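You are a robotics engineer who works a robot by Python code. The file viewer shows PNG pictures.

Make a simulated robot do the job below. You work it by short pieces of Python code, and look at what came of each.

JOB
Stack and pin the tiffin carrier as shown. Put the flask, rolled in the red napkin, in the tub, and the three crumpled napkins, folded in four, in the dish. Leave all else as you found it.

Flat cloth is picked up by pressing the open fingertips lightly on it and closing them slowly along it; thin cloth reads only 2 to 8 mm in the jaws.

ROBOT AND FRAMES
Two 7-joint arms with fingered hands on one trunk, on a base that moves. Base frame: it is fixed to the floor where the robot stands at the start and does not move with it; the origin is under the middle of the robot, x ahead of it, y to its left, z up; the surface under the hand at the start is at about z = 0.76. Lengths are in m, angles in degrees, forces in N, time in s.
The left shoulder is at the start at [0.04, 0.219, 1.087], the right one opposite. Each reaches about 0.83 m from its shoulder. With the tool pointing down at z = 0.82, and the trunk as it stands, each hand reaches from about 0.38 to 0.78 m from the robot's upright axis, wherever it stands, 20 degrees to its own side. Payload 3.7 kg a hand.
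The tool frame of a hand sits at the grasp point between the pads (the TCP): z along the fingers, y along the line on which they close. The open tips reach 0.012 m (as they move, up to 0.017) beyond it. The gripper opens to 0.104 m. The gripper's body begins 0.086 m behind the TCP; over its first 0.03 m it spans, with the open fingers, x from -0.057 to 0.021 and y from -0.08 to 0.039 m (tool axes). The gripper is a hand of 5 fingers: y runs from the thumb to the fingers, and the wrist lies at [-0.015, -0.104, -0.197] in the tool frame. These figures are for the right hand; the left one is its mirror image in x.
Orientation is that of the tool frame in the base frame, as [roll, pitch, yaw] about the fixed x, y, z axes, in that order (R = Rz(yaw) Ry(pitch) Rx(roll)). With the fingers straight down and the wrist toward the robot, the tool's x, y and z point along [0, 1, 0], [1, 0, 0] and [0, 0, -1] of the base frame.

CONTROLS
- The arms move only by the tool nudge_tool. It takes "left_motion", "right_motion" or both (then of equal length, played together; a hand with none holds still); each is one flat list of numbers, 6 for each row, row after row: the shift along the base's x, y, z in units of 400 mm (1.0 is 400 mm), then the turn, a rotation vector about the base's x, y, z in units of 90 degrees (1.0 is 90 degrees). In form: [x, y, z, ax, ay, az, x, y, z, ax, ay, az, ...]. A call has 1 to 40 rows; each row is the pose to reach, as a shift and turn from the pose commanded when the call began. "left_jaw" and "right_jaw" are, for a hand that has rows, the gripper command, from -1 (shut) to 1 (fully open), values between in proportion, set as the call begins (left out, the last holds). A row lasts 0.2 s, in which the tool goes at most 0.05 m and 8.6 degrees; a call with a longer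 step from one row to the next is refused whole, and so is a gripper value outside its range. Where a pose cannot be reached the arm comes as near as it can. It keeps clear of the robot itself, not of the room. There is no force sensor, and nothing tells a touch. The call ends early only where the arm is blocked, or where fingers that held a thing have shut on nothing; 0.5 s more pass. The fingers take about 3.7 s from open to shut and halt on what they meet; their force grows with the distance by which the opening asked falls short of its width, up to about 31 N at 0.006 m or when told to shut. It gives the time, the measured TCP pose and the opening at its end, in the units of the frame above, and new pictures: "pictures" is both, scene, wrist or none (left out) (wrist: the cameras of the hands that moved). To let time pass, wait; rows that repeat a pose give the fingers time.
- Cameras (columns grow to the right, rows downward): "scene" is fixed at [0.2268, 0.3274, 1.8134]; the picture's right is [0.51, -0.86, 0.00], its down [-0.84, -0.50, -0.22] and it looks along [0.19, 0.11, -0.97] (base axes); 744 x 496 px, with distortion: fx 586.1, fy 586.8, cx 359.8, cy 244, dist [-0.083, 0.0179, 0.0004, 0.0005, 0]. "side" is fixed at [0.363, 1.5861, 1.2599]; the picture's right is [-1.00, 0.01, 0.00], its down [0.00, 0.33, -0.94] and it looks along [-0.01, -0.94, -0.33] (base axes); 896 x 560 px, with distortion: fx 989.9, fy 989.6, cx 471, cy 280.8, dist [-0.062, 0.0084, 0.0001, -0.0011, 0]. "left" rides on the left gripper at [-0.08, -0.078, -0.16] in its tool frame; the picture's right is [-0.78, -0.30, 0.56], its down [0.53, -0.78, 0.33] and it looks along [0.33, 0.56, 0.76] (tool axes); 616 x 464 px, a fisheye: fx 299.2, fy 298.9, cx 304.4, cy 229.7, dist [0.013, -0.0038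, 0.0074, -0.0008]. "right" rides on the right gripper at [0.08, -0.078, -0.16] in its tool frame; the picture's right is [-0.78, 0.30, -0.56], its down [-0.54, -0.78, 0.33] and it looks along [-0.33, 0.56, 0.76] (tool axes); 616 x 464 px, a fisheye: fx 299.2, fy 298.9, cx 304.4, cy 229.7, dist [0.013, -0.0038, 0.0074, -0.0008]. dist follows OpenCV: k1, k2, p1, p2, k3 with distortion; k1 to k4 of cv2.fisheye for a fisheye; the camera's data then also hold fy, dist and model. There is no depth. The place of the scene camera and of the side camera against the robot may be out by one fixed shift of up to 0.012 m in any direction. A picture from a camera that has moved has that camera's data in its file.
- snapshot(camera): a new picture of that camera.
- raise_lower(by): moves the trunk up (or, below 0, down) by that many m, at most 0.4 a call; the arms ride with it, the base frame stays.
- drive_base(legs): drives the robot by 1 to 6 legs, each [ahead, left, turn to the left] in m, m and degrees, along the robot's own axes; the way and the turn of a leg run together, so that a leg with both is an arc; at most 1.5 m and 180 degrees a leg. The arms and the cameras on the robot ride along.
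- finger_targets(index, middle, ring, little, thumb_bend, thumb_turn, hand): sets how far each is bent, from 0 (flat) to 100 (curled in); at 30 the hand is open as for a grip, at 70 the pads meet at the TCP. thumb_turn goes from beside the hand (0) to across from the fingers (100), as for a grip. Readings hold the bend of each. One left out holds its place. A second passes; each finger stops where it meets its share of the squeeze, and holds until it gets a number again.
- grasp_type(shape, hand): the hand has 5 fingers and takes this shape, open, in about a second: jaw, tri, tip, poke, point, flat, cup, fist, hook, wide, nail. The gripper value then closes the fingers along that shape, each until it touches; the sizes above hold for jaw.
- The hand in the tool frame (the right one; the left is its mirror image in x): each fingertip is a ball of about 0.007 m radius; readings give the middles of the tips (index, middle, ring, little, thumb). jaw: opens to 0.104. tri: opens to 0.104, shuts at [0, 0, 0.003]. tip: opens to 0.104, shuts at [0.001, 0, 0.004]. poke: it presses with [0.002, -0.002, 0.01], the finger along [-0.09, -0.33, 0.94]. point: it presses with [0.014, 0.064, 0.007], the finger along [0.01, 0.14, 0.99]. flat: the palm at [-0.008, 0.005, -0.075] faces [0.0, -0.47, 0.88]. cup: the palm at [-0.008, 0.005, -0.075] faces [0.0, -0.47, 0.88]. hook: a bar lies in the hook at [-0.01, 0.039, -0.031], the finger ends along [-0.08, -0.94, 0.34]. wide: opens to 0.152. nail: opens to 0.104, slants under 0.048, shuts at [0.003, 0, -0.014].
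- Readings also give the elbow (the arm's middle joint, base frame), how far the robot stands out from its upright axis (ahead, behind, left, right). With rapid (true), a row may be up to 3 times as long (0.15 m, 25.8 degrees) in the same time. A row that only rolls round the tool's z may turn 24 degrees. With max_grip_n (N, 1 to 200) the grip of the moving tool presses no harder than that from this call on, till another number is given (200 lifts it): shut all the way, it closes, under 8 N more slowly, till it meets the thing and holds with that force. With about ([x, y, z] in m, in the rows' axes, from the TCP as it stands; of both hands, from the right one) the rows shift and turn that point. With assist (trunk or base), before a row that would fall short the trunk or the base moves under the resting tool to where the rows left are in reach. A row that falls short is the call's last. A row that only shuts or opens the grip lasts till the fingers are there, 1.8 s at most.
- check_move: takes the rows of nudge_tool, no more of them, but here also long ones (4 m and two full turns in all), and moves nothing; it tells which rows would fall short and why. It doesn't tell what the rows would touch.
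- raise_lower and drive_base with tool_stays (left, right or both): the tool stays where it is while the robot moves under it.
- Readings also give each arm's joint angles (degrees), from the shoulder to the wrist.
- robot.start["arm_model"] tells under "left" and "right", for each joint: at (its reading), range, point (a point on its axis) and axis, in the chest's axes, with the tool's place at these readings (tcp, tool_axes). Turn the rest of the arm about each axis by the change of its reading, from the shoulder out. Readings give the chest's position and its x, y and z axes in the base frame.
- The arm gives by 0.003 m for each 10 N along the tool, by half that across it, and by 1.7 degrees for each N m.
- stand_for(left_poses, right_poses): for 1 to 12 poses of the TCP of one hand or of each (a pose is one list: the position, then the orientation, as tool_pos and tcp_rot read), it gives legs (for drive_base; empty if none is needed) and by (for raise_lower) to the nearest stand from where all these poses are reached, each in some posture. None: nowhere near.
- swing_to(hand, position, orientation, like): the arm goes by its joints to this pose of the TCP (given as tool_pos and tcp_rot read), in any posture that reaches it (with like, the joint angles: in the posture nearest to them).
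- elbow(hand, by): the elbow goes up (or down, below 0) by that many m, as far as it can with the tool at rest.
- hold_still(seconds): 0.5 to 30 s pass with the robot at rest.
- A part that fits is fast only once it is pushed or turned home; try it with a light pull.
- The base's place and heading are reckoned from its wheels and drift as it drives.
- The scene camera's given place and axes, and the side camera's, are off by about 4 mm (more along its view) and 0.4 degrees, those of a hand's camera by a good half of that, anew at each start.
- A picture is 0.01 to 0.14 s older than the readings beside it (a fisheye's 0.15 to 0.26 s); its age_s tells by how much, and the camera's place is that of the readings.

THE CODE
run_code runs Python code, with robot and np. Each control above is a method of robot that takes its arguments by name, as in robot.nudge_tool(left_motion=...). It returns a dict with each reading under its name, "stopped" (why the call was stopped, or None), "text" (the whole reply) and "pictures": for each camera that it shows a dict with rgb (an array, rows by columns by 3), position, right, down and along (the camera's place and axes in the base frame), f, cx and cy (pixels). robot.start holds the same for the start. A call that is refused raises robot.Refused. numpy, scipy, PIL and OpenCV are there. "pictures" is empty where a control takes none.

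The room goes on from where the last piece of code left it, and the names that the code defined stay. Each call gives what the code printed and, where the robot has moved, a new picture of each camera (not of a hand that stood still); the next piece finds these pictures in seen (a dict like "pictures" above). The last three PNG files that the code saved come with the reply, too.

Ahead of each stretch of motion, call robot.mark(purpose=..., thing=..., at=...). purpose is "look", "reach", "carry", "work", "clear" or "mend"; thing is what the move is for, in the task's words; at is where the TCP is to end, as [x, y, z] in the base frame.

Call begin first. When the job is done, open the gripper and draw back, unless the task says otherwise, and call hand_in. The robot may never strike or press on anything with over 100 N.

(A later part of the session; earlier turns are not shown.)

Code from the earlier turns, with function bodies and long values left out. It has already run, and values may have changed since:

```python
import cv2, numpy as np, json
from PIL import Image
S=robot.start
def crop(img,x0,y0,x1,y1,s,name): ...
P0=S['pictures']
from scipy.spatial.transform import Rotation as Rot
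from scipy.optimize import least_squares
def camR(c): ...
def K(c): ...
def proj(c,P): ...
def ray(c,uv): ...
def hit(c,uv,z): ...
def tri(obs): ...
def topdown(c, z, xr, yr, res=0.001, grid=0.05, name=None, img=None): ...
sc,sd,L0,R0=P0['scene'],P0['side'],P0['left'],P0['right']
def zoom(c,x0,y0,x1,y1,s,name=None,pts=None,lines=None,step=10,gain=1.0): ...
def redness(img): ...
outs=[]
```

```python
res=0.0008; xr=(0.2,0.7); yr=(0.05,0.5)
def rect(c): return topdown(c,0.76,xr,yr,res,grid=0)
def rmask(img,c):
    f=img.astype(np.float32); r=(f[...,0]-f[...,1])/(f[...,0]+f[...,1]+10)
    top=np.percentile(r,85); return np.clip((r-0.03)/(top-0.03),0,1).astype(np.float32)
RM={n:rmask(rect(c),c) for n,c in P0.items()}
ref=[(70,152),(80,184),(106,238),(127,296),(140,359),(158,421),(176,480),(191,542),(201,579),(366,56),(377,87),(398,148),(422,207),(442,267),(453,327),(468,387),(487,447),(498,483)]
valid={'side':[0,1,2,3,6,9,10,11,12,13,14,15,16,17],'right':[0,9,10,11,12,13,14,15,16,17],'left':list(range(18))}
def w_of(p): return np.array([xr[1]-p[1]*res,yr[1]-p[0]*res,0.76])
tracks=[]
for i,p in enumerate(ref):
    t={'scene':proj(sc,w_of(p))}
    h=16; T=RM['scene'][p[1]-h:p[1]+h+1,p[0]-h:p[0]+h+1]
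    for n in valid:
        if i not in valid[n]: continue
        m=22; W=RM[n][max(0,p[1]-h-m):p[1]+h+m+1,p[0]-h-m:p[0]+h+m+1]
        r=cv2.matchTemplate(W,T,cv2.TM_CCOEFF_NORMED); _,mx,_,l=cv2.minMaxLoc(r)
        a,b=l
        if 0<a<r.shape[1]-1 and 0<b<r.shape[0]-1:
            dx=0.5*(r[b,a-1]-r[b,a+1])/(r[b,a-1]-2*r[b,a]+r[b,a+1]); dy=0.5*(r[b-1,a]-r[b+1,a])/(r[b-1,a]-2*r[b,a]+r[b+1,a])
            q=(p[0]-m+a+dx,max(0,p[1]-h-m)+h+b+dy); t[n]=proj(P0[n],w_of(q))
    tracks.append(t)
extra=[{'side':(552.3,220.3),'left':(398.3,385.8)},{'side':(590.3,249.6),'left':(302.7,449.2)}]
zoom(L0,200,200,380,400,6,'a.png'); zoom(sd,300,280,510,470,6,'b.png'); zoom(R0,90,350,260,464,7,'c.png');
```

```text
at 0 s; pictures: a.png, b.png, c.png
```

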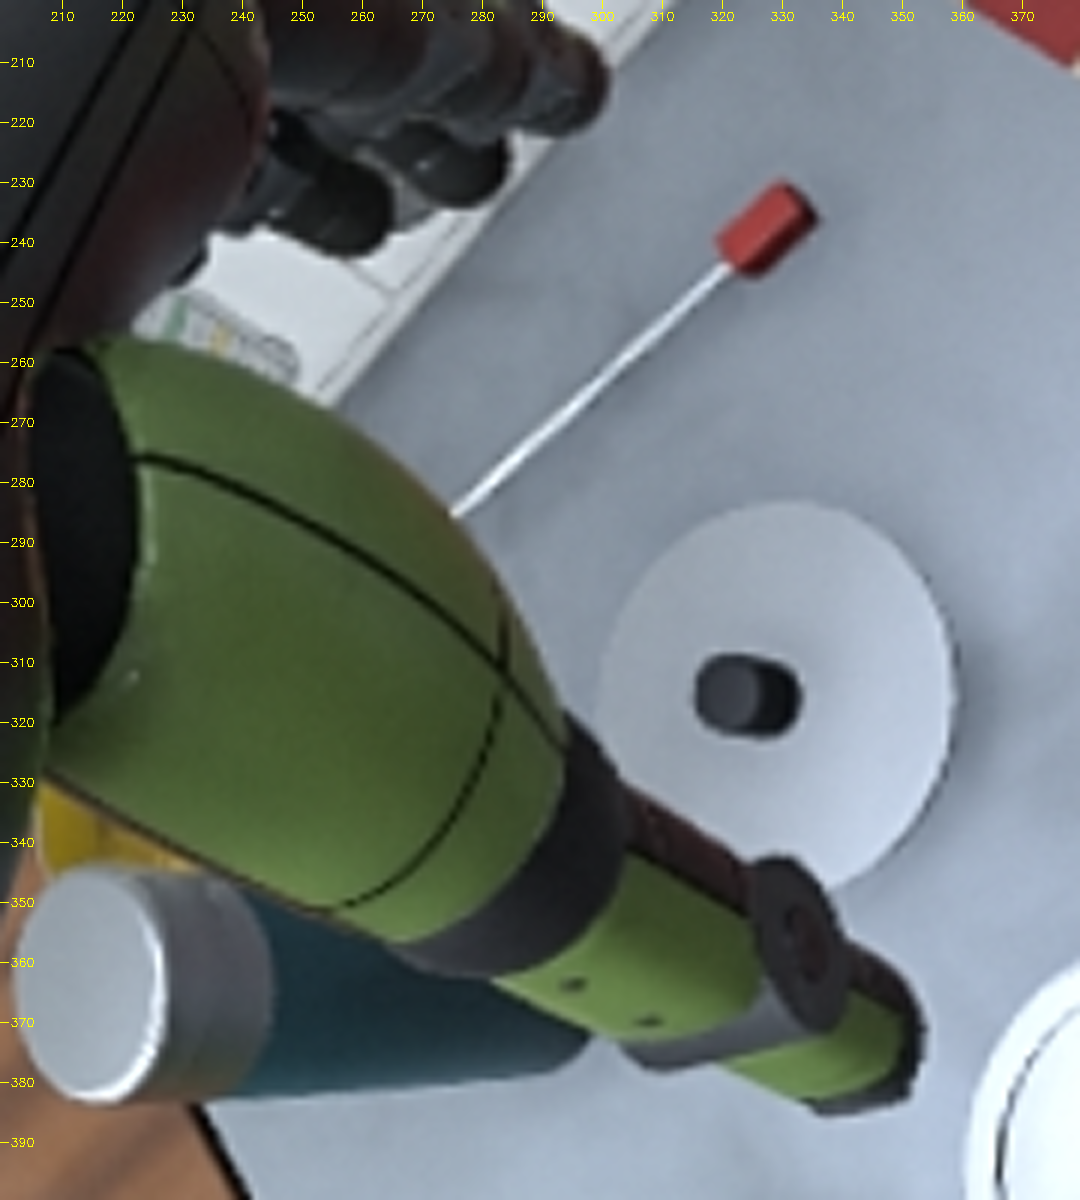

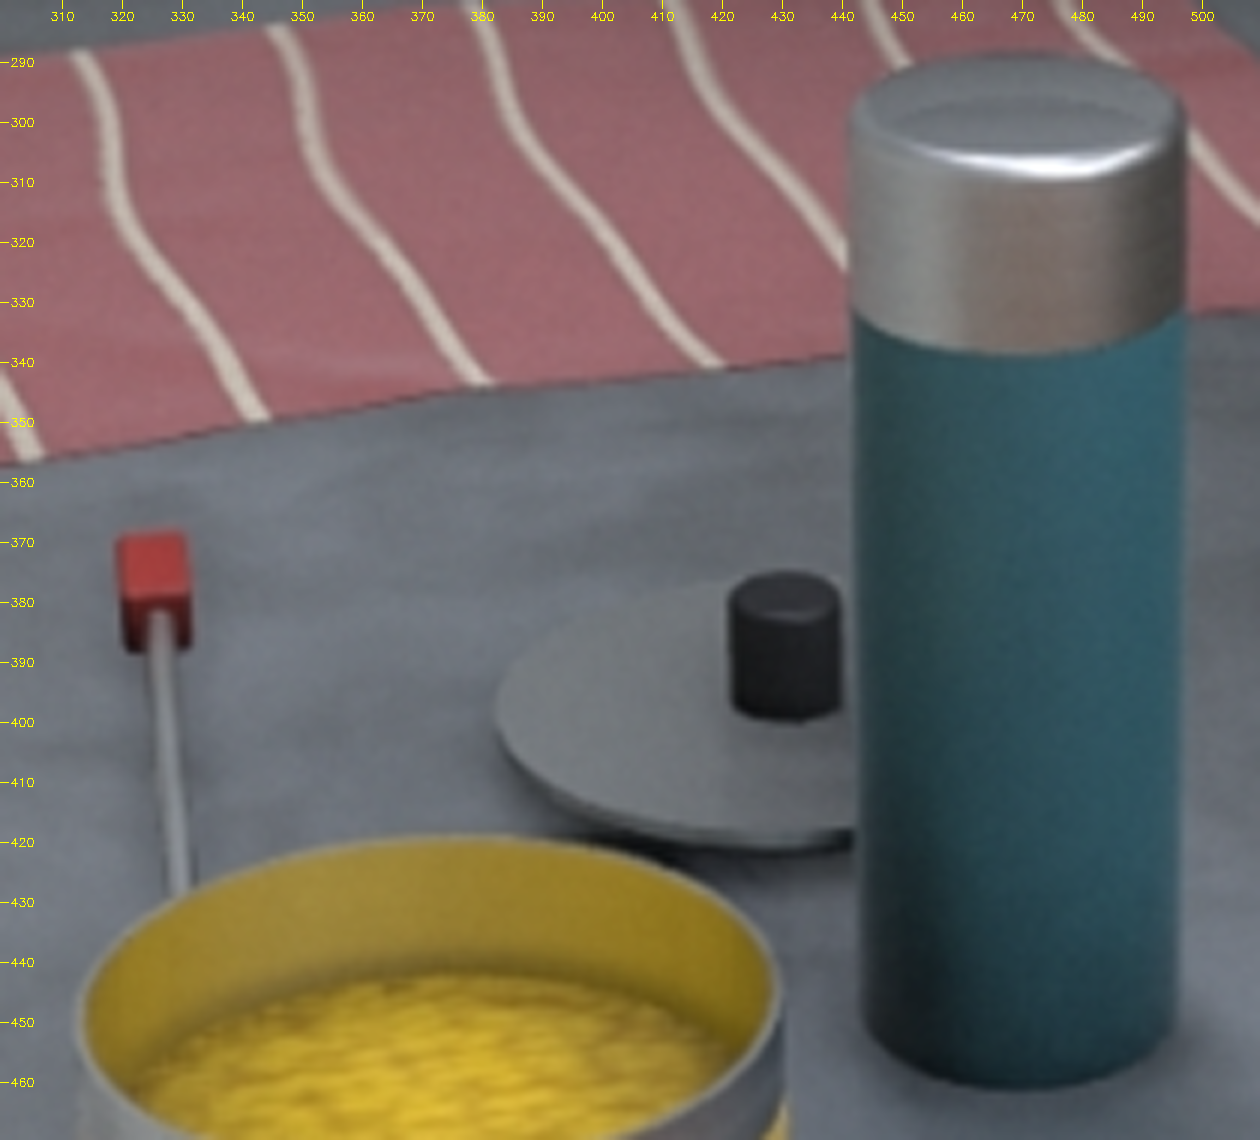

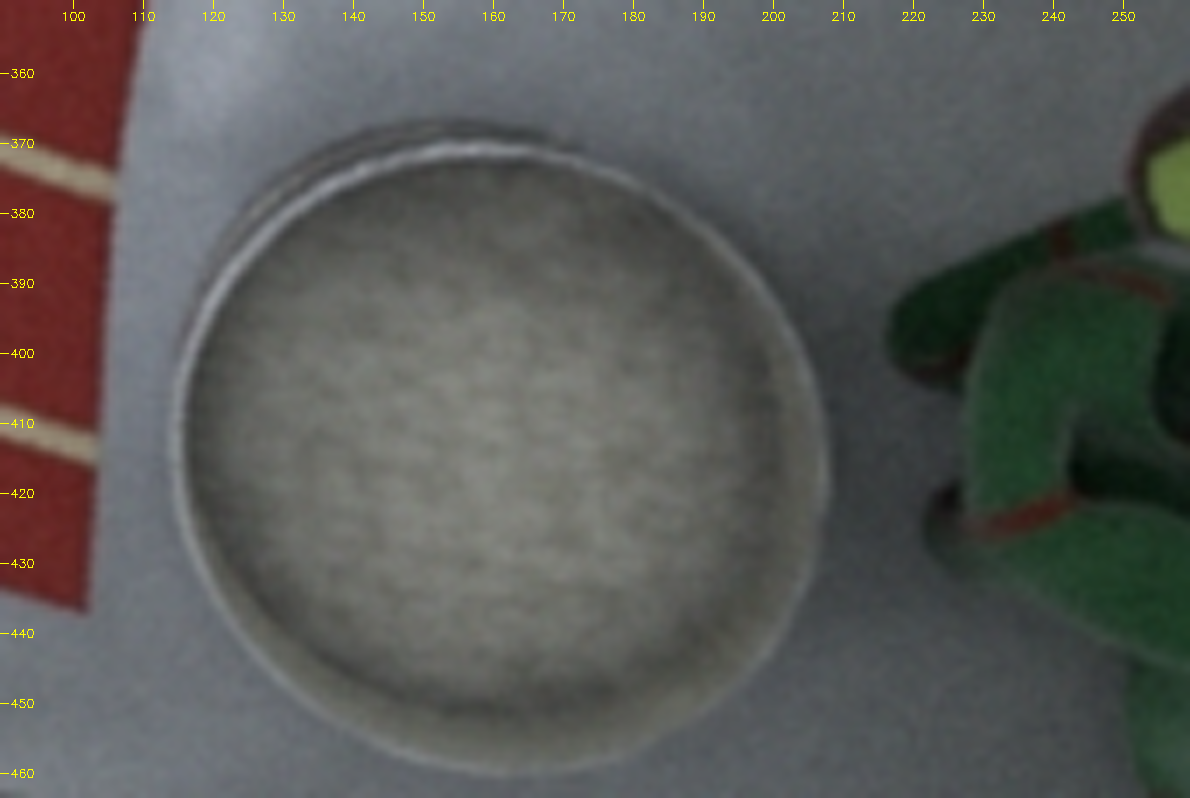

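```python
extra=[{'side':(552.3,220.3),'left':(398.3,385.8)},{'side':(590.3,249.6),'left':(302.7,449.2)},
 {'side':(430.3,378.5),'left':(320.8,315.2)}, # knob top
 {'side':(469.5,297.5),'left':(214.0,363.7),'scene':(212.3,197.5)}, # flask top
 {'side':(325.0,373.7),'left':(326.3,237.0),'scene':(352.0,188.3)}, # pin head top
]
names=['scene','side','left','right']
def adj(c,p):
    d=dict(c); Rm=Rot.from_rotvec(p[3:6]).as_matrix(); M=camR(c)@Rm.T
    d['position']=np.asarray(c['position'])+p[:3]; d['right'],d['down'],d['along']=M; return d
allt=tracks+extra
X0=np.array([tri([(P0[n],uv) for n,uv in t.items()])[0] for t in allt])
def resid(v):
    cp=v[:24].reshape(4,6); zt=v[24]; X=v[25:].reshape(-1,3)
    C={n:adj(P0[n],cp[i]) for i,n in enumerate(names)}
    r=[]
    for j,t in enumerate(allt):
        for n,uv in t.items(): r+=list((proj(C[n],X[j])-uv)/0.5)
        if j<len(tracks): r.append((X[j,2]-zt)/0.0007)
    for i in range(4):
        r+=list(cp[i,:3]/(0.008 if i<2 else 0.003)); r+=list(cp[i,3:]/np.radians(0.35 if i<2 else 0.3))
    return np.array(r)
sol=least_squares(resid,np.r_[np.zeros(24),0.76,X0.ravel()],loss='soft_l1',f_scale=2)
cp=sol.x[:24].reshape(4,6); print(np.c_[cp[:,:3]*1000,np.degrees(cp[:,3:])],sol.x[24],np.sqrt(np.mean(sol.fun**2)))
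print(sol.x[25:].reshape(-1,3)[-5:])
CP={n:cp[i] for i,n in enumerate(names)}
C0={n:adj(P0[n],CP[n]) for n in names}
def pose(r,h):
    return np.array(r[h+'_tool_pos'],float),Rot.from_euler('xyz',r[h+'_tcp_rot'],degrees=True).as_matrix()
def tipsW(r,h):
    p,R=pose(r,h); return p+np.array(r[h+'_fingertips'])@R.T
T=np.vstack([tipsW(S,'left'),tipsW(S,'right')])
zoom(sd,300,40,560,170,5,'a.png',pts=proj(C0['side'],T),gain=1.5)
zoom(L0,220,180,380,400,5,'b.png',pts=proj(L0,T[:5]),gain=1.5)
zoom(sc,590,230,720,350,7,'c.png',pts=proj(C0['scene'],T),gain=1.5);
```

```text
[[ 2.9162  1.503  10.6625 -0.0029 -0.0631 -0.4398]
 [ 3.444  -2.7747 -3.3781  0.0669 -0.0494 -0.0702]
 [ 0.4526 -0.4276 -0.6088  0.0356  0.3271  0.2748]
 [-1.3621  0.6036 -0.1773 -0.0305  0.4704  0.2324]] 0.7556812836366544 1.8672048249843283
[[0.2573 0.4499 0.9362]
 [0.2269 0.5655 0.9359]
 [0.4012 0.5698 0.7861]
 [0.3581 0.6778 0.9227]
 [0.5273 0.5173 0.7686]]
at 0 s; pictures: a.png, b.png, c.png
```

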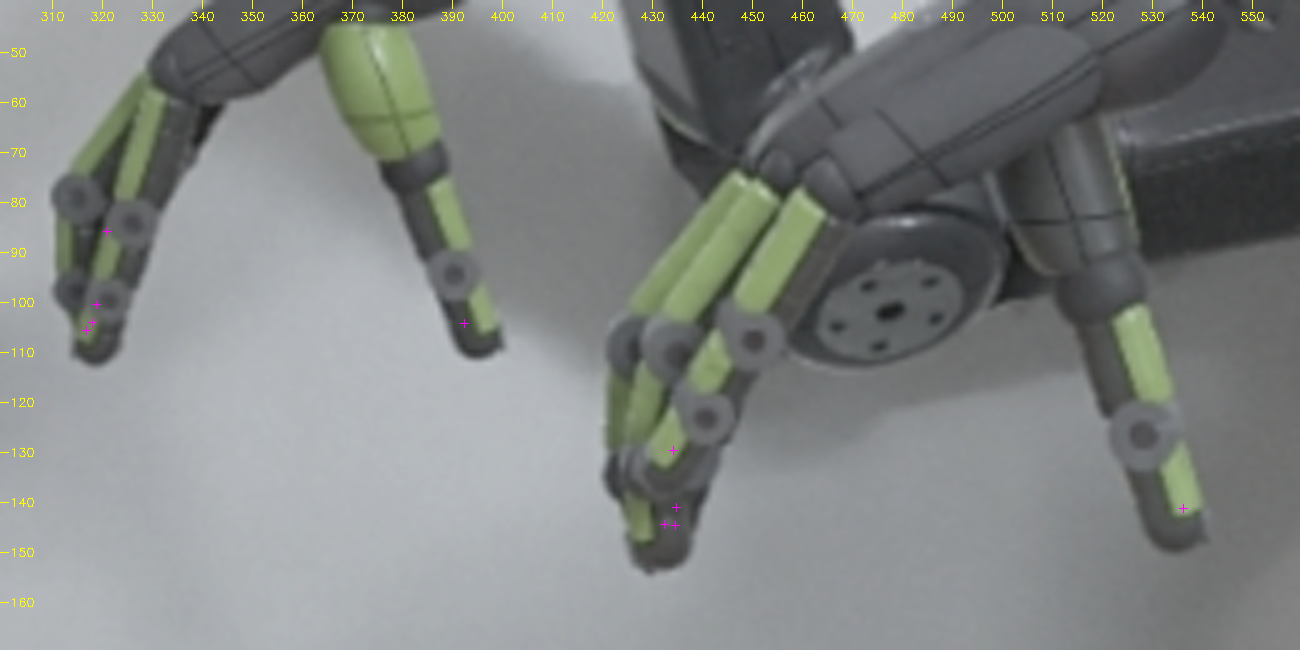

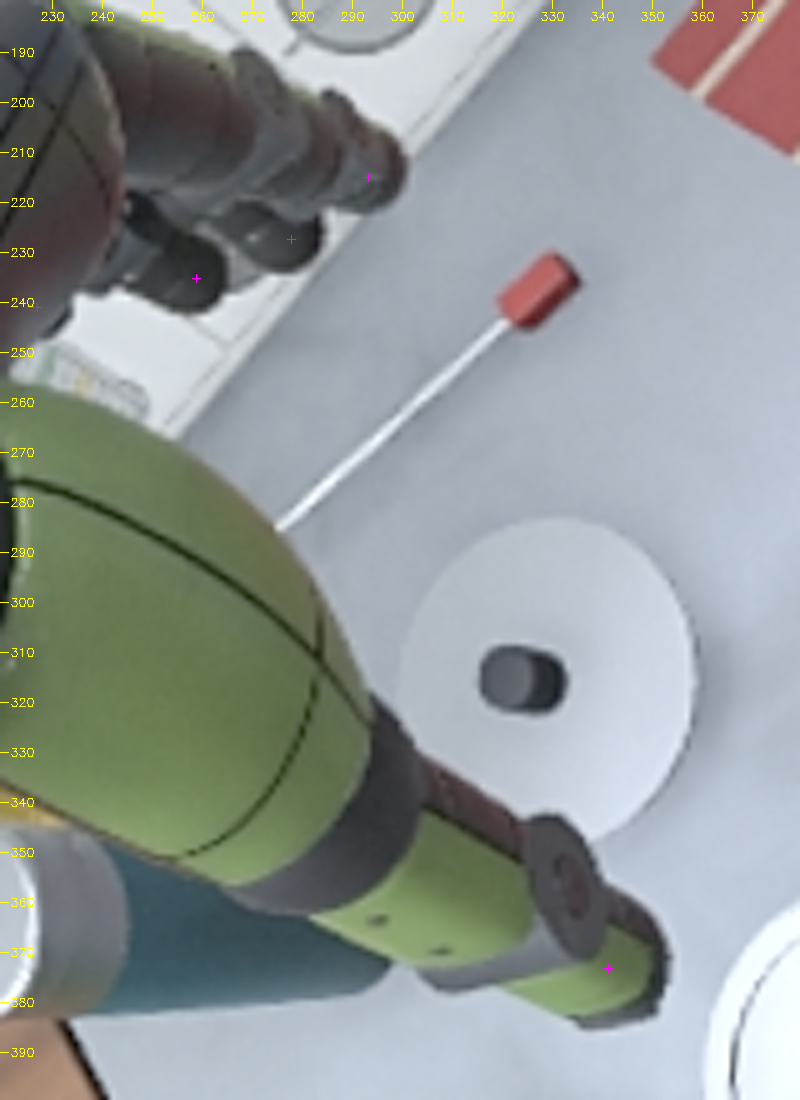

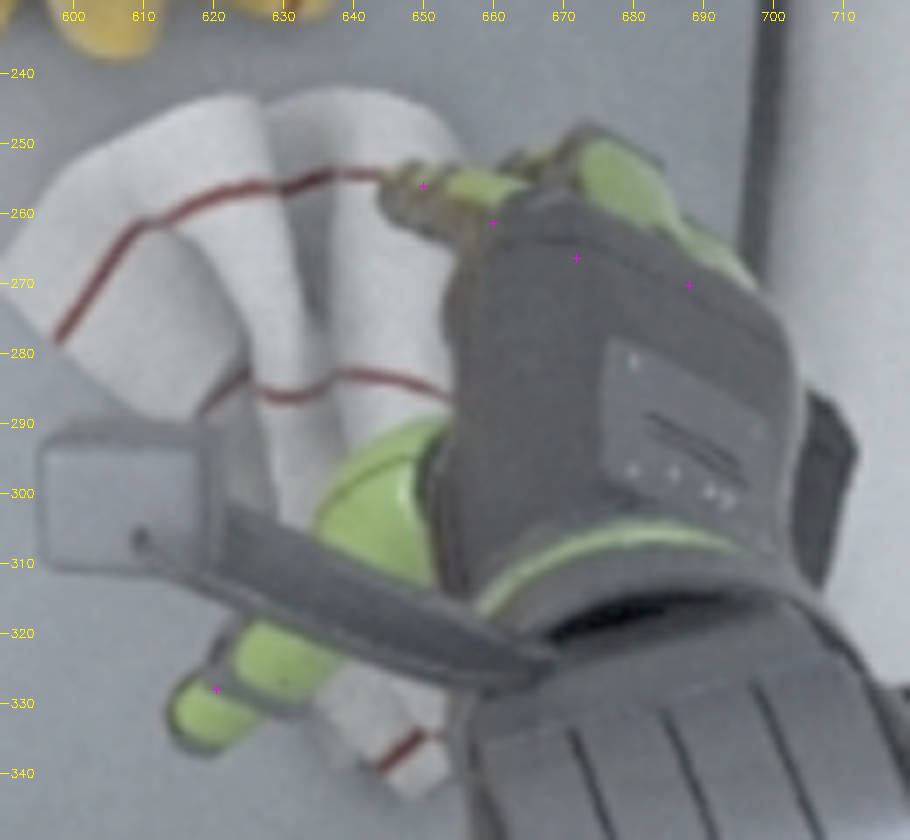

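```python
ctrl=[('side',T[4],(534.3,144.0),'left'),('side',T[9],(395.2,106.6),'right'),('side',T[1],(431.5,147.5),'left'),('side',T[5],(318.7,107.8),'right'),
      ('scene',T[9],(619.0,331.3),'right'),('scene',T[5],(649.0,257.3),'right'),('scene',T[0],(346.5,233.5),'left')]
def resid(v,detail=False):
    cp=v[:24].reshape(4,6); zt=v[24]; ho={'left':v[25:28],'right':v[28:31]}; X=v[31:].reshape(-1,3)
    C={n:adj(P0[n],cp[i]+(np.r_[ho[n],0,0,0] if i>1 else 0)) for i,n in enumerate(names)}
    r=[]
    for j,t in enumerate(allt):
        for n,uv in t.items():
            e=proj(C[n],X[j])-uv; r+=list(e/0.5)
            if detail and np.linalg.norm(e)>0.9: print(j,n,e)
        if j<len(tracks): r.append((X[j,2]-zt)/0.0007)
    for n,P,uv,h in ctrl:
        e=proj(C[n],P+ho[h])-uv; r+=list(e/1.0)
        if detail: print('ctrl',n,h,e)
    for i in range(4):
        r+=list(cp[i,:3]/(0.008 if i<2 else 0.0015)); r+=list(cp[i,3:]/np.radians(0.35 if i<2 else 0.25))
    r+=list(v[25:31]/0.002)
    return np.array(r)
sol=least_squares(resid,np.r_[np.zeros(24),0.76,np.zeros(6),X0.ravel()],loss='soft_l1',f_scale=2,x_scale='jac')
cp=sol.x[:24].reshape(4,6); print(np.c_[cp[:,:3]*1000,np.degrees(cp[:,3:])],sol.x[24],sol.x[25:31],np.sqrt(np.mean(sol.fun**2)))
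resid(sol.x,True)
print(sol.x[31:].reshape(-1,3))
```

```text
[[ 6.9875 -0.859   9.1087  0.092   0.0675 -0.4092]
 [ 3.3361 -9.0026 -2.1556  0.0454 -0.0877 -0.0509]
 [-0.5454 -0.8007  0.8423 -0.0201  0.2434  0.2816]
 [-0.143   0.4646  0.675   0.0397  0.2171  0.226 ]] 0.7598686246693671 [ 0.0018  0.0001 -0.0003 -0.0027  0.0004 -0.0001] 1.8378931443836202
6 side [-3.4496 -0.2469]
16 side [0.9456 0.3396]
17 scene [-1.9228  7.0544]
17 side [-4.2104 -0.8296]
17 right [-0.4812  7.7819]
17 left [-1.6829 -3.0749]
ctrl side left [ 1.017  -0.1388]
ctrl side right [-0.9102 -0.571 ]
ctrl side left [ 1.8757 -0.1136]
ctrl side right [-0.3152 -0.1906]
ctrl scene right [-0.1507 -0.6763]
ctrl scene right [-0.1817  1.0439]
ctrl scene left [ 1.8715 -1.9287]
[[0.5881 0.4434 0.7597]
 [0.5617 0.4354 0.7598]
 [0.5181 0.415  0.7598]
 [0.4714 0.3982 0.7598]
 [0.4207 0.388  0.7599]
 [0.3704 0.3739 0.7599]
 [0.3219 0.3598 0.7597]
 [0.2728 0.348  0.7599]
 [0.2425 0.3399 0.7599]
 [0.6644 0.2041 0.7601]
 [0.6388 0.1952 0.7602]
 [0.5894 0.1788 0.76  ]
 [0.5417 0.1597 0.7599]
 [0.4933 0.1439 0.7601]
 [0.4448 0.1354 0.7599]
 [0.3964 0.1238 0.7601]
 [0.348  0.1088 0.7604]
 [0.3062 0.0967 0.757 ]
 [0.2584 0.4488 0.9393]
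 [0.2281 0.5636 0.9388]
 [0.4016 0.5679 0.7898]
 [0.3587 0.6753 0.9257]
 [0.5272 0.5158 0.7725]]
at 0 s; pictures: none, as the robot has not moved
```

```python
tracks[6].pop('side'); tracks=tracks[:17]; allt=tracks+extra; ctrl=ctrl[:6]
X0=np.array([tri([(P0[n],uv) for n,uv in t.items()])[0] for t in allt])
sol=least_squares(resid,np.r_[np.zeros(24),0.76,np.zeros(6),X0.ravel()],loss='soft_l1',f_scale=2,x_scale='jac')
cp=sol.x[:24].reshape(4,6); print(np.c_[cp[:,:3]*1000,np.degrees(cp[:,3:])],sol.x[24],sol.x[25:31],np.sqrt(np.mean(sol.fun**2)))
resid(sol.x,True); print(sol.x[31:].reshape(-1,3)[-5:])
HO={'left':sol.x[25:28].copy(),'right':sol.x[28:31].copy()}
CP={n:cp[i].copy() for i,n in enumerate(names)}
# hand cameras: keep the correction in camera axes
CPloc={h:np.r_[camR(P0[h])@CP[h][:3],camR(P0[h])@CP[h][3:]] for h in ('left','right')}
def cal(c,n):
    if n in('scene','side'): return adj(c,CP[n])
    M=camR(c); return adj(c,np.r_[M.T@CPloc[n][:3],M.T@CPloc[n][3:]])
C0={n:cal(P0[n],n) for n in names}
for h in HO: C0[h]['position']=C0[h]['position']+HO[h]
sc,sd,L0,R0=[C0[n] for n in names]
def circ(x,y,z,r,n=90):
    a=np.linspace(0,2*np.pi,n,endpoint=False); return np.stack([x+r*np.cos(a),y+r*np.sin(a),np.full(n,z)],-1)
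def fitcirc(obs,x0,fix=None):
    def f(v):
        v=v.copy()
        if fix:
            for k,val in fix.items(): v[k]=val
        Cc=circ(*v,n=1440); r=[]
        for c,pts in obs:
            q=proj(c,Cc); t=np.roll(q,-1,0)-np.roll(q,1,0); nrm=np.c_[t[:,1],-t[:,0]]; nrm/=np.linalg.norm(nrm,axis=1,keepdims=True)
            for p in pts:
                i=np.argmin(((q-p)**2).sum(1)); r.append((np.array(p)-q[i])@nrm[i])
        return np.array(r)
    s=least_squares(f,np.array(x0,float),x_scale=0.001,diff_step=1e-4); v=s.x
    if fix:
        for k,val in fix.items(): v[k]=val
    return v,np.round(s.fun,1)
zoom(sd,300,370,700,530,3.3,'a.png',gain=1.3); zoom(sd,400,205,500,280,10,'b.png',gain=1.3); zoom(sc,500,335,600,430,9,'c.png',gain=1.3);
```

```text
[[ 3.2962 -0.1733  7.0568  0.066  -0.1651 -0.3442]
 [ 3.5233 -6.0656  1.1057  0.1508 -0.1201 -0.0821]
 [-1.4709 -0.3728  0.3193  0.0542  0.1644  0.2976]
 [-0.3601  0.1976 -0.3258  0.0974  0.0585  0.2669]] 0.7598077886583142 [ 0.0022 -0.0005  0.     -0.0029  0.0009 -0.0005] 0.37660893741789153
ctrl side left [ 0.1216 -0.1363]
ctrl side right [-0.9583 -0.2695]
ctrl side left [ 1.3403 -0.0398]
ctrl side right [-0.2136  0.1628]
ctrl scene right [ 0.0494 -0.5713]
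ctrl scene right [-0.0421  1.2105]
[[0.2581 0.4488 0.9394]
 [0.2277 0.5636 0.9389]
 [0.4017 0.5685 0.7897]
 [0.3584 0.6752 0.926 ]
 [0.5275 0.5163 0.7724]]
at 0 s; pictures: a.png, b.png, c.png
```

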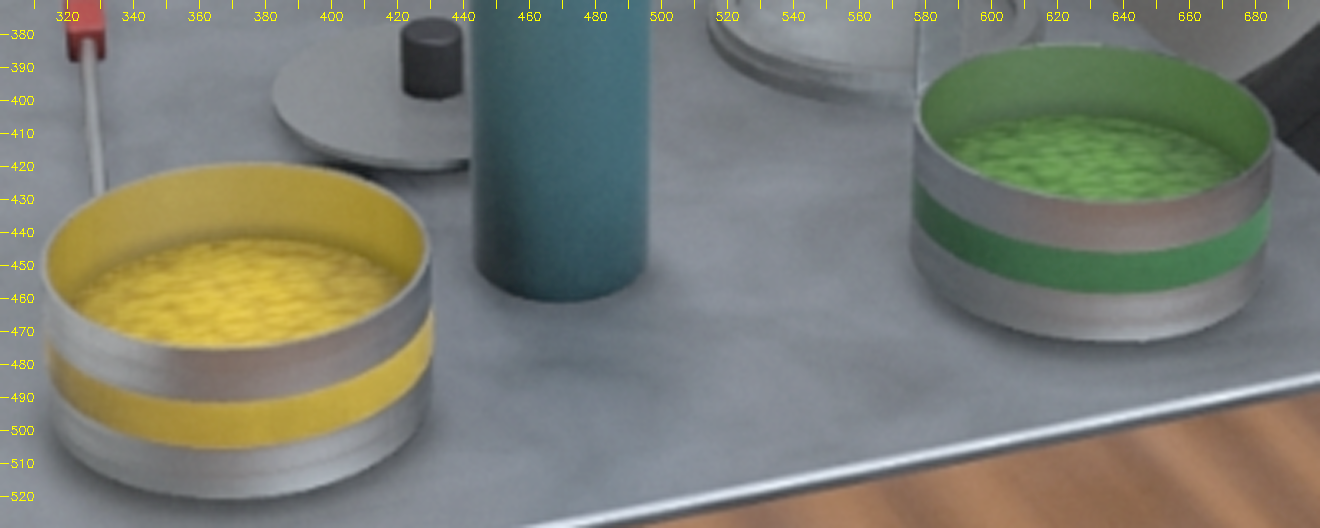

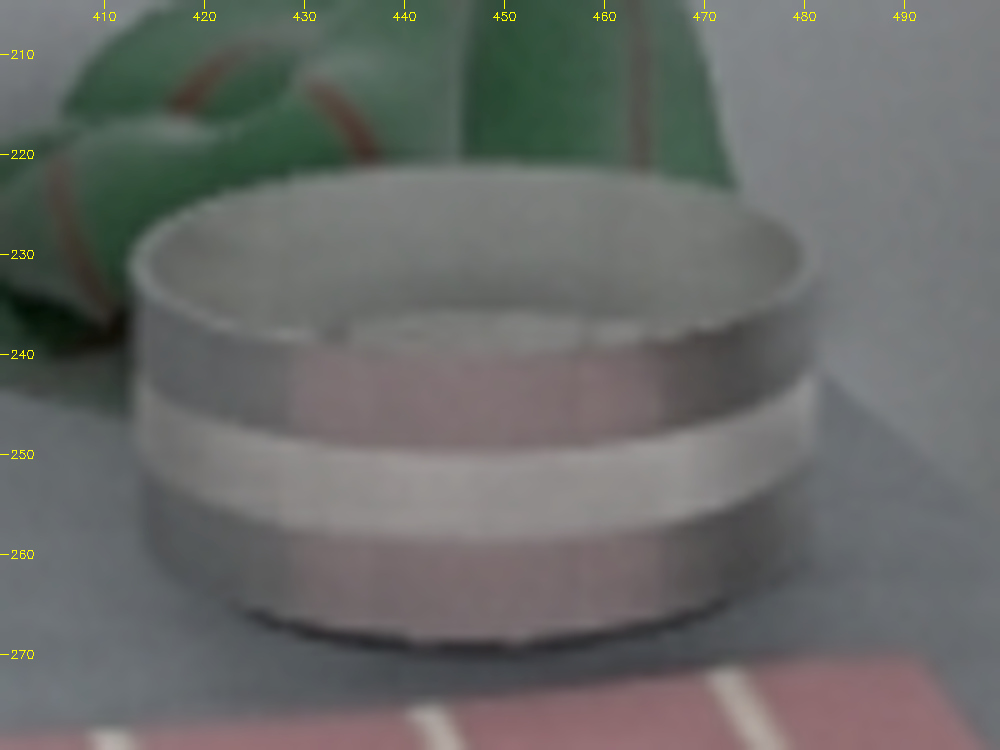

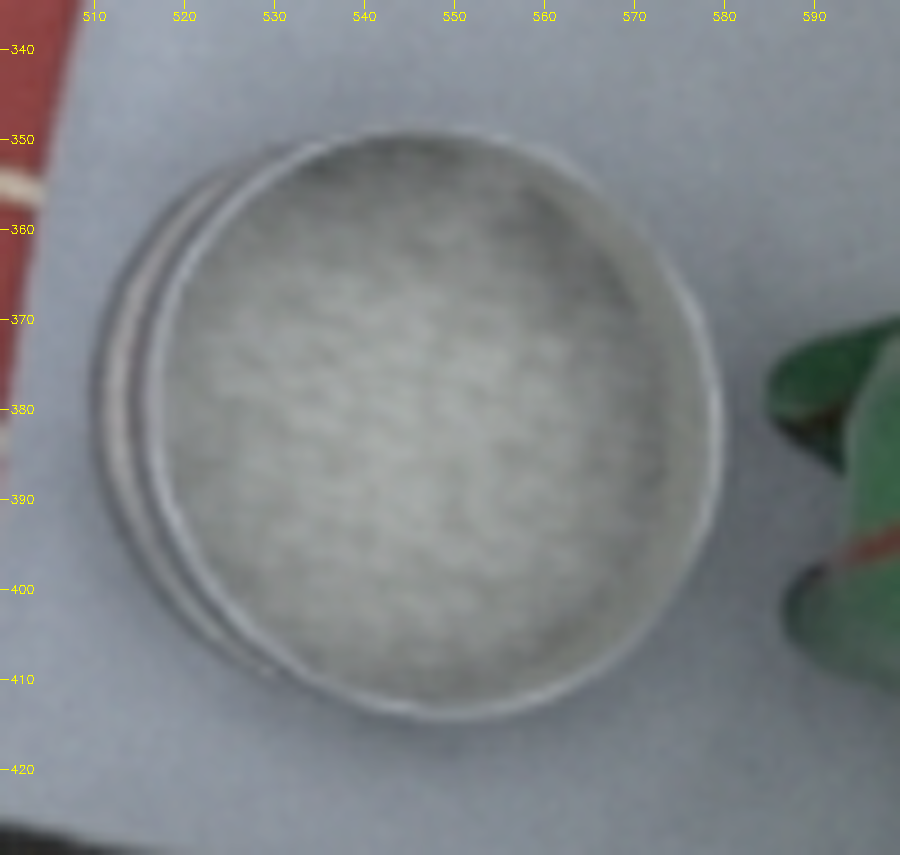

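```python
W=fitcirc([(sc,[(516.0,380),(579.7,382),(547,348.7),(549,414.5),(524.7,356.2),(571.8,406.2)]),(sd,[(412.7,231),(481.0,230),(447,220.9),(447,239.9)]),(R0,[(113.6,410),(208.2,416),(158,369.6),(163,460.2)])],(0.39,0.05,0.81,0.054));print('white',W)
Y=fitcirc([(sc,[(187.3,154),(246.0,151),(218,124.3),(214,180.4)]),(sd,[(312.5,450),(430.2,447),(376,418.7),(367,475.2)])],(0.44,0.76,0.81,0.054));print('yellow',Y)
G=fitcirc([(sc,[(143.1,293),(205.3,289),(176,261.3),(172,324.4)]),(sd,[(576.8,403),(685.8,409),(625,382.7),(637,431.4)]),(L0,[(267.4,453),(292,427.8)])],(0.19,0.68,0.81,0.054));print('green',G)
B=fitcirc([(L0,[(360.2,396),(402,434.8),(403,352.5),(442.0,392)]),(sd,[(515.7,372),(614.3,376),(565,351.5),(560,392.5)])],(0.24,0.5,0.77,0.06));print('base outer',B)
Bi=fitcirc([(L0,[(366.6,396),(400,428.3),(403,357.3),(439.0,392)]),(sd,[(522,372),(608,374),(565,354.5),(565,389.5)])],(0.24,0.5,0.77,0.05));print('base inner',Bi)
Ld=fitcirc([(L0,[(299.5,317),(358,313),(331,283)]),(sd,[(382.2,398),(428,419)]),(sc,[(263.3,232),(294,202.5)])],(0.4,0.57,0.77,0.05));print('lid',Ld)
zoom(sd,300,200,700,530,3.3,'a.png',gain=1.3,lines=[proj(sd,circ(*v[0])) for v in (W,Y,G,B,Bi,Ld)]+[proj(sd,circ(v[0][0],v[0][1],0.764,v[0][3])) for v in (W,Y,G)])
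E1=np.array([0.2581,0.4488,0.9394]);E2=np.array([0.2277,0.5636,0.9389]);print((E1+E2)/2,np.linalg.norm(E2-E1),np.degrees(np.arctan2(*(E2-E1)[[1,0]])))
print(hit(L0,[(433,368),(367.8,417.2)],Bi[0][2]))
print('pin',hit(sc,(274.8,162),0.762),hit(sc,(344.5,186.6),0.766),hit(sc,[(346,183),(360,187.5),(357.5,194),(344,189.5)],0.772))
print('flask r',np.linalg.norm(sd['position']-[0.358,0.675,0.85])*(496.7-442.3)/2/990)
```

```text
white (array([0.3886, 0.0496, 0.8104, 0.0553]), array([ 0.4,  0.1,  0.6, -0. , -0.5, -1.2, -0.2,  0.7,  0.2,  0.2, -0.5,  0.4,  0. ,  0.2]))
yellow (array([0.451 , 0.7618, 0.8118, 0.0547]), array([ 0.2, -0.2, -0.7, -0. ,  0.2, -0.2,  0.4,  0.3]))
green (array([0.1956, 0.6826, 0.811 , 0.055 ]), array([-0.3, -0.1, -0.3, -0.5,  0.2,  0.4,  0.1,  0.1, -0.1,  0. ]))
base outer (array([0.2438, 0.5064, 0.7697, 0.0596]), array([-0.4, -0.6, -0.7, -0.2,  0.7,  0.6,  0.5, -0.1]))
base inner (array([0.2438, 0.5036, 0.7682, 0.052 ]), array([-0.9, -0. , -0.4, -0.7,  0.7,  0.4,  0.8,  0.4]))
lid (array([0.4016, 0.5695, 0.768 , 0.055 ]), array([ 0.5,  0.2, -0.4,  0.2, -0. , -0.3, -0.3]))
[0.2429 0.5062 0.9391] 0.11875794710249922 104.83196702066576
[[0.2589 0.4487 0.7682]
 [0.2284 0.5649 0.7682]]
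pin [0.5017 0.6739 0.762 ] [0.525  0.5317 0.766 ] [[0.5309 0.5317 0.772 ]
 [0.5365 0.5044 0.772 ]
 [0.523  0.502  0.772 ]
 [0.5179 0.5284 0.772 ]]
flask r 0.027310583409523942
at 0 s; pictures: a.png
```

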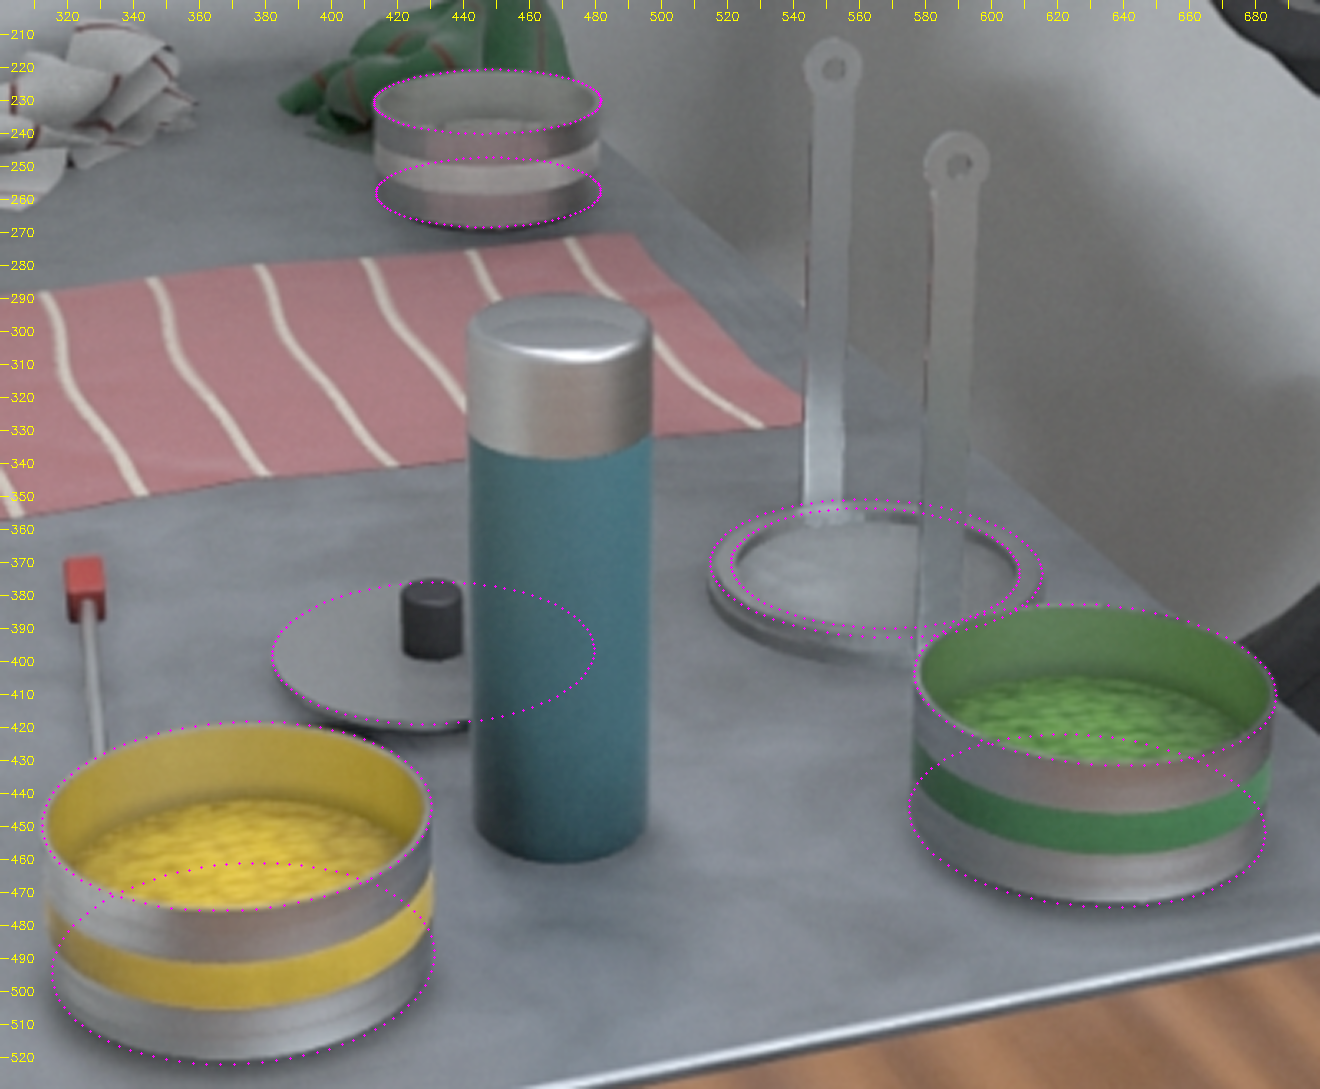

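```python
AM=S['arm_model']
def fk(h,q,full=False):
    m=AM[h]; R=np.eye(3); t=np.zeros(3); pts=[]; axs=[]
    for i in range(7):
        a=np.array(m['axis'][i]); a/=np.linalg.norm(a); p=np.array(m['point'][i])
        pts.append(R@p+t); axs.append(R@a)
        Ri=Rot.from_rotvec(a*np.radians(q[i]-m['at'][i])).as_matrix()
        t=t+R@(p-Ri@p); R=R@Ri
    P=R@np.array(m['tcp'])+t; Rt=R@np.array(m['tool_axes']).T
    return (P,Rt,np.array(pts),np.array(axs)) if full else (P,Rt)
def ik(h,P,R,q0,it=80,wq=0.02):
    q=np.array(q0,float); rg=np.array(AM[h]['range']); 
    for k in range(it):
        p,Rt,pts,axs=fk(h,q,True)
        e=np.r_[P-p,0.2*Rot.from_matrix(R@Rt.T).as_rotvec()]
        J=np.vstack([np.cross(axs,p-pts).T,0.2*axs.T])
        free=np.ones(7,bool)
        for _ in range(3):
            Jf=J*free; dq=Jf.T@np.linalg.solve(Jf@Jf.T+1e-4*np.eye(6),e)
            bad=((q<=rg[:,0]+1.01)&(dq<0))|((q>=rg[:,1]-1.01)&(dq>0))
            if not (bad&free).any(): break
            free&=~bad
        dq=np.degrees(dq); dq*=min(1,15/(np.abs(dq).max()+1e-9))
        q=np.clip(q+dq,rg[:,0]+1,rg[:,1]-1)
        if np.linalg.norm(e)<2e-4: break
    return q,np.linalg.norm(e),pts
TA=np.radians(18.4); U=np.array([np.cos(TA),np.sin(TA),0]); V=np.array([-np.sin(TA),np.cos(TA),0]); Z=np.array([0,0,1.])
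def tw(u,v,z=0): return u*U+v*V+z*Z
def wt(P): P=np.asarray(P); return np.stack([P@U,P@V,P[...,2]],-1)
def Rdown(yaw,tilt=0,roll=0):
    # yaw: heading of tool y in base frame (deg); tilt>0: fingers point forward (wrist lower); roll about tool y
    R=Rot.from_euler('xyz',[180,0,90+yaw],degrees=True).as_matrix()
    return R@Rot.from_rotvec([np.radians(-tilt),0,0]).as_matrix()@Rot.from_rotvec([0,np.radians(roll),0]).as_matrix()
print(Rdown(0),Rdown(0,20))
def test(h,P,R,bu,bv,hd,cz=1.087,q0=None):
    b=tw(bu,bv,cz); Rb=Rot.from_euler('z',18.4+hd,degrees=True).as_matrix()
    if q0 is None: q0=[30,40,20,90,50,-60,0] if h=='left' else [30,40,-20,90,-50,-60,0]
    q,e,pts=ik(h,Rb.T@(np.array(P)-b),Rb.T@R,q0)
    return np.round(q),round(e,4),np.round(wt(pts[3]@Rb.T+b),2)
for h in('left','right'):
    p,R,pts,axs=fk(h,AM[h]['at'],True); print(np.linalg.norm(pts[3]-pts[1]),np.linalg.norm(pts[5]-pts[3]),R.T@(pts[5]-p))
FC=np.array([0.2433,0.5060]); FY=14.8
poses=[('left',(0.3886,0.0496,0.795),Rdown(-10)),('right',(0.3886,0.0496,0.795),Rdown(15)),('left',(*FC,1.0),Rdown(FY)),('left',(*FC,0.8),Rdown(FY)),('right',(*FC,1.0),Rdown(FY)),('right',(*FC,0.8),Rdown(FY)),
('left',(0.451,0.762,0.795),Rdown(30)),('left',(0.1956,0.6826,0.795),Rdown(30)),('right',(0.5273,0.5165,0.77),Rdown(9.3)),('right',(0.262,0.435,0.939),Rdown(FY)),('right',(0.303,0.28,0.939),Rdown(FY))]
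for st in [(0,0.25,0),(0,0.2,10)]:
    print(st)
    for h,P,R in poses: print(h,P,test(h,P,R,*st))
```

```text
[[ 0.  1.  0.]
 [ 1. -0. -0.]
 [ 0.  0. -1.]] [[ 0.      0.9397  0.342 ]
 [ 1.     -0.     -0.    ]
 [ 0.      0.342  -0.9397]]
0.317811264746862 0.2933931321622918 [ 0.015  -0.1045 -0.1973]
0.31784445881594353 0.29346790284458707 [-0.015  -0.1044 -0.1973]
(0, 0.25, 0)
left (0.3886, 0.0496, 0.795) (array([ 71., -22., -92.,  68.,  37., -74.,  74.]), np.float64(0.0603), array([0.29, 0.33, 0.94]))
right (0.3886, 0.0496, 0.795) (array([   4.,   13.,   20.,  133.,   20., -103.,   -3.]), np.float64(0.0001), array([ 0.08, -0.05,  0.78]))
left (np.float64(0.2433), np.float64(0.506), 1.0) (array([  76.,   44.,  -47.,  134.,   66., -113.,   69.]), np.float64(0.0001), array([0.27, 0.67, 1.04]))
left (np.float64(0.2433), np.float64(0.506), 0.8) (array([  14.,   23.,  -24.,  136.,   13., -104.,   32.]), np.float64(0.0), array([0.13, 0.58, 0.81]))
right (np.float64(0.2433), np.float64(0.506), 1.0) (array([  95.,  -13.,  -74.,   91.,   58., -113.,   96.]), np.float64(0.0001), array([0.34, 0.12, 1.12]))
right (np.float64(0.2433), np.float64(0.506), 0.8) (array([  30.,  -22.,  -57.,   93.,  -20., -109.,   55.]), np.float64(0.0), array([0.19, 0.16, 0.84]))
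left (0.451, 0.762, 0.795) (array([ 51.,  22., -16.,  62.,  19., -73.,  14.]), np.float64(0.0), array([0.28, 0.58, 0.92]))
left (0.1956, 0.6826, 0.795) (array([  1.,  35.,   8., 130.,  26., -93.,  26.]), np.float64(0.0), array([0.06, 0.65, 0.83]))
right (0.5273, 0.5165, 0.77) (array([ 74., -22., -72.,  16.,  33., -59.,  57.]), np.float64(0.0002), array([0.32, 0.16, 1.02]))
right (0.262, 0.435, 0.939) (array([  28.,  -22.,  -46.,  118.,  -28., -114.,   32.]), np.float64(0.0506), array([0.19, 0.16, 0.84]))
right (0.303, 0.28, 0.939) (array([  16.,  -22.,  -28.,  141.,  -38., -114.,    1.]), np.float64(0.0469), array([0.14, 0.16, 0.81]))
(0, 0.2, 10)
left (0.3886, 0.0496, 0.795) (array([ 69., -22., -93.,  74.,  37., -76.,  70.]), np.float64(0.0766), array([0.26, 0.33, 0.93]))
right (0.3886, 0.0496, 0.795) (array([  -4.,   10.,   25.,  142.,   16., -104.,    1.]), np.float64(0.0001), array([ 0.08, -0.07,  0.78]))
left (np.float64(0.2433), np.float64(0.506), 1.0) (array([  68.,   35.,  -39.,  127.,   60., -113.,   52.]), np.float64(0.0001), array([0.22, 0.64, 1.  ]))
left (np.float64(0.2433), np.float64(0.506), 0.8) (array([ 20.,  23., -25., 129.,  20., -98.,  25.]), np.float64(0.0001), array([0.1 , 0.55, 0.82]))
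right (np.float64(0.2433), np.float64(0.506), 1.0) (array([  98.,  -11.,  -77.,   87.,   60., -113.,  102.]), np.float64(0.0001), array([0.36, 0.12, 1.13]))
right (np.float64(0.2433), np.float64(0.506), 0.8) (array([  33.,  -22.,  -54.,   88.,  -21., -110.,   61.]), np.float64(0.0), array([0.22, 0.15, 0.85]))
left (0.451, 0.762, 0.795) (array([ 64.,  12., -21.,  37.,  22., -61.,   5.]), np.float64(0.0), array([0.27, 0.53, 0.97]))
left (0.1956, 0.6826, 0.795) (array([ 13.,  36.,  -2., 118.,  30., -89.,  19.]), np.float64(0.0001), array([0.05, 0.61, 0.84]))
right (0.5273, 0.5165, 0.77) (array([ 62., -22., -13.,  30., -26., -68.,  49.]), np.float64(0.0001), array([0.32, 0.16, 0.97]))
right (0.262, 0.435, 0.939) (array([  28.,  -22.,  -44.,  117.,  -34., -114.,   36.]), np.float64(0.0549), array([0.2 , 0.14, 0.84]))
right (0.303, 0.28, 0.939) (array([  14.,  -22.,  -31.,  142.,  -47., -114.,    5.]), np.float64(0.0492), array([0.14, 0.13, 0.81]))
at 0 s; pictures: none, as the robot has not moved
```

```python
def ikall(h,P,R,n=72):
    """analytic sweep of the elbow circle; chest frame. returns (swivel,q,elbow,margin)"""
    m=AM[h]; rg=np.array(m['range']); at=np.array(m['at'])
    A=[np.array(a)/np.linalg.norm(a) for a in m['axis']]
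    p0,R0_,pts,_=fk(h,at,True); Sh=pts[1];El=pts[3];Wr=pts[5]
    Wt=P+R@(R0_.T@(Wr-p0)); l1=np.linalg.norm(El-Sh); l2=np.linalg.norm(Wr-El); d=np.linalg.norm(Wt-Sh)
    if d>=l1+l2-1e-4 or d<0.1: return []
    q4=np.degrees(np.pi-np.arccos((l1*l1+l2*l2-d*d)/(2*l1*l2)))
    q40=np.degrees(np.pi-np.arccos((l1*l1+l2*l2-np.linalg.norm(Wr-Sh)**2)/(2*l1*l2)))
    R4=Rot.from_rotvec(A[3]*np.radians(q4-q40)).as_matrix(); W1=El+R4@(Wr-El)
    nrm=(Wt-Sh)/d; a0=(W1-Sh)/np.linalg.norm(W1-Sh)
    Ra=Rot.align_vectors([nrm],[a0])[0]
    ph=np.linspace(0,2*np.pi,n,endpoint=False)
    Rs=(Rot.from_rotvec(ph[:,None]*nrm)*Ra).as_matrix()
    def dec(Rm,a1,a2,a3):
        # Rm=R(a1,t1)R(a2,t2)R(a3,t3)
        v=Rm@a3; c=v@a1
        k0=(a1@a2)*(a2@a3); kc=a1@a3-k0; ks=a1@np.cross(a2,a3)
        base=np.arctan2(ks,kc); dl=np.arccos(np.clip((c-k0)/np.hypot(kc,ks),-1,1)); out=[]
        for t2 in (base+dl,base-dl):
            R2=Rot.from_rotvec(t2[:,None]*a2).as_matrix(); w=R2@a3
            wp=w-np.outer(w@a1,a1); vp=v-np.outer(v@a1,a1)
            t1=np.arctan2(np.cross(wp,vp)@a1,(wp*vp).sum(1))
            R1=Rot.from_rotvec(t1[:,None]*a1).as_matrix()
            R3=np.swapaxes(R1@R2,1,2)@Rm; t3=Rot.from_matrix(R3).as_rotvec()@a3
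            out.append(np.degrees(np.stack([t1,t2,t3],1)))
        return out
    wrap=lambda x:(x+180)%360-180
    Rw=np.swapaxes(Rs@R4,1,2)@(R@R0_.T); res=[]
    for s in dec(Rs,*A[:3]):
        for w in dec(Rw,*A[4:]):
            q=wrap(np.c_[s,np.full(n,q4-q40),w]+at)
            mg=np.minimum(q-rg[:,0],rg[:,1]-q).min(1); E=Sh+Rs@(El-Sh)
            res+=[(mg[i],q[i],E[i]) for i in range(n) if q[i,5]<20]
    return res
def best(h,P,R,bu,bv,hd,cz):
    b=tw(bu,bv,cz); Rb=Rot.from_euler('z',18.4+hd,degrees=True).as_matrix()
    r=ikall(h,Rb.T@(np.array(P,float)-b),Rb.T@R,36)
    if not r: return -99,None,None
    m,q,E=max(r,key=lambda x:x[0]); return m,q,wt(Rb@E+b)
m,q,E=best('left',(*FC,0.8),Rdown(FY),0,0.25,0,1.087); print(m,q,E,fk('left',q)[0])
poses=[('right',(0.3886,0.0496,0.795),Rdown(15)),('left',(*FC,1.0),Rdown(FY)),('left',(*FC,0.85),Rdown(FY)),('right',(*FC,1.0),Rdown(FY)),('right',(*FC,0.8),Rdown(FY)),
('left',(0.451,0.762,0.795),Rdown(15)),('left',(0.451,0.762,1.0),Rdown(15)),('left',(0.1956,0.6826,0.795),Rdown(20)),('right',(0.5273,0.5165,0.77),Rdown(9.3)),('right',(0.262,0.435,0.939),Rdown(FY)),('right',(0.303,0.28,0.939),Rdown(FY))]
out=[]
for bu in(-0.04,0,0.03):
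  for bv in(0.25,0.3,0.35,0.4):
    for hd in(-10,0,10):
      for cz in(1.087,1.14,1.19,1.23):
        ms=[best(h,P,R,bu,bv,hd,cz)[0] for h,P,R in poses]; out.append((min(ms),bu,bv,hd,cz,np.round(ms)))
out.sort(key=lambda x:-x[0])
for o in out[:15]: print(o)
```

```text
8.260133362891395 [ 34.9871  45.7586 -50.6772 135.7399  26.4984 -93.5795  60.6881] [0.1826 0.6833 0.9058] [ 0.3905  0.1532 -0.2871]
(np.float64(10.499944270963567), -0.04, 0.35, 0, 1.087, array([30., 24., 20., 31., 28., 45., 44., 18., 16., 25., 10.]))
(np.float64(10.179250981013297), -0.04, 0.4, 0, 1.087, array([37., 29., 26., 32., 31., 44., 44., 18., 27., 20., 10.]))
(np.float64(9.257039781380684), -0.04, 0.4, 0, 1.14, array([41., 26., 28., 29., 31., 39., 46., 22., 21., 19.,  9.]))
(np.float64(7.913233342928265), 0, 0.4, -10, 1.14, array([40., 12., 14., 29., 27., 63., 47.,  8., 11., 19.,  9.]))
(np.float64(6.394034625889901), 0.03, 0.4, -10, 1.23, array([46.,  6., 19., 24., 28., 65., 51., 16.,  8., 16.,  6.]))
(np.float64(4.8549311561056925), 0, 0.3, 0, 1.087, array([16., 12.,  8., 21., 19., 61., 49., 12., 17., 25.,  5.]))
(np.float64(4.729328477846366), 0, 0.4, 0, 1.23, array([45., 18., 29., 22., 30., 43., 54., 27., 23., 14.,  5.]))
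(np.float64(4.026240562537339), 0.03, 0.4, -10, 1.19, array([41.,  6., 14., 23., 27., 64., 48., 10., 16., 14.,  4.]))
(np.float64(3.8587909744472313), 0, 0.3, 0, 1.14, array([21.,  9., 11., 21., 21., 56., 52., 17., 13., 25.,  4.]))
(np.float64(3.318460964541373), 0, 0.35, -10, 1.087, array([29.,  9.,  5., 22., 21., 62., 46.,  3.,  5., 25., 10.]))
(np.float64(2.8148739798646147), 0.03, 0.4, -10, 1.14, array([35.,  7.,  9., 24., 26., 61., 46.,  3., 21., 13.,  3.]))
(np.float64(2.610668875721956), 0, 0.4, -10, 1.087, array([36., 15., 11., 30., 28., 60., 45.,  3., 16., 20., 10.]))
(np.float64(2.6095768396725703), 0, 0.35, 0, 1.19, array([33., 12., 19., 26., 27., 51., 53., 21., 19., 18.,  3.]))
(np.float64(2.406394607024879), 0, 0.35, 0, 1.087, array([23., 16., 13., 29., 26., 58., 48., 10., 27., 18.,  2.]))
(np.float64(2.2492177277897554), 0, 0.4, 0, 1.19, array([40., 18., 25., 21., 30., 47., 53., 21., 29., 12.,  2.]))
at 0 s; pictures: none, as the robot has not moved
```

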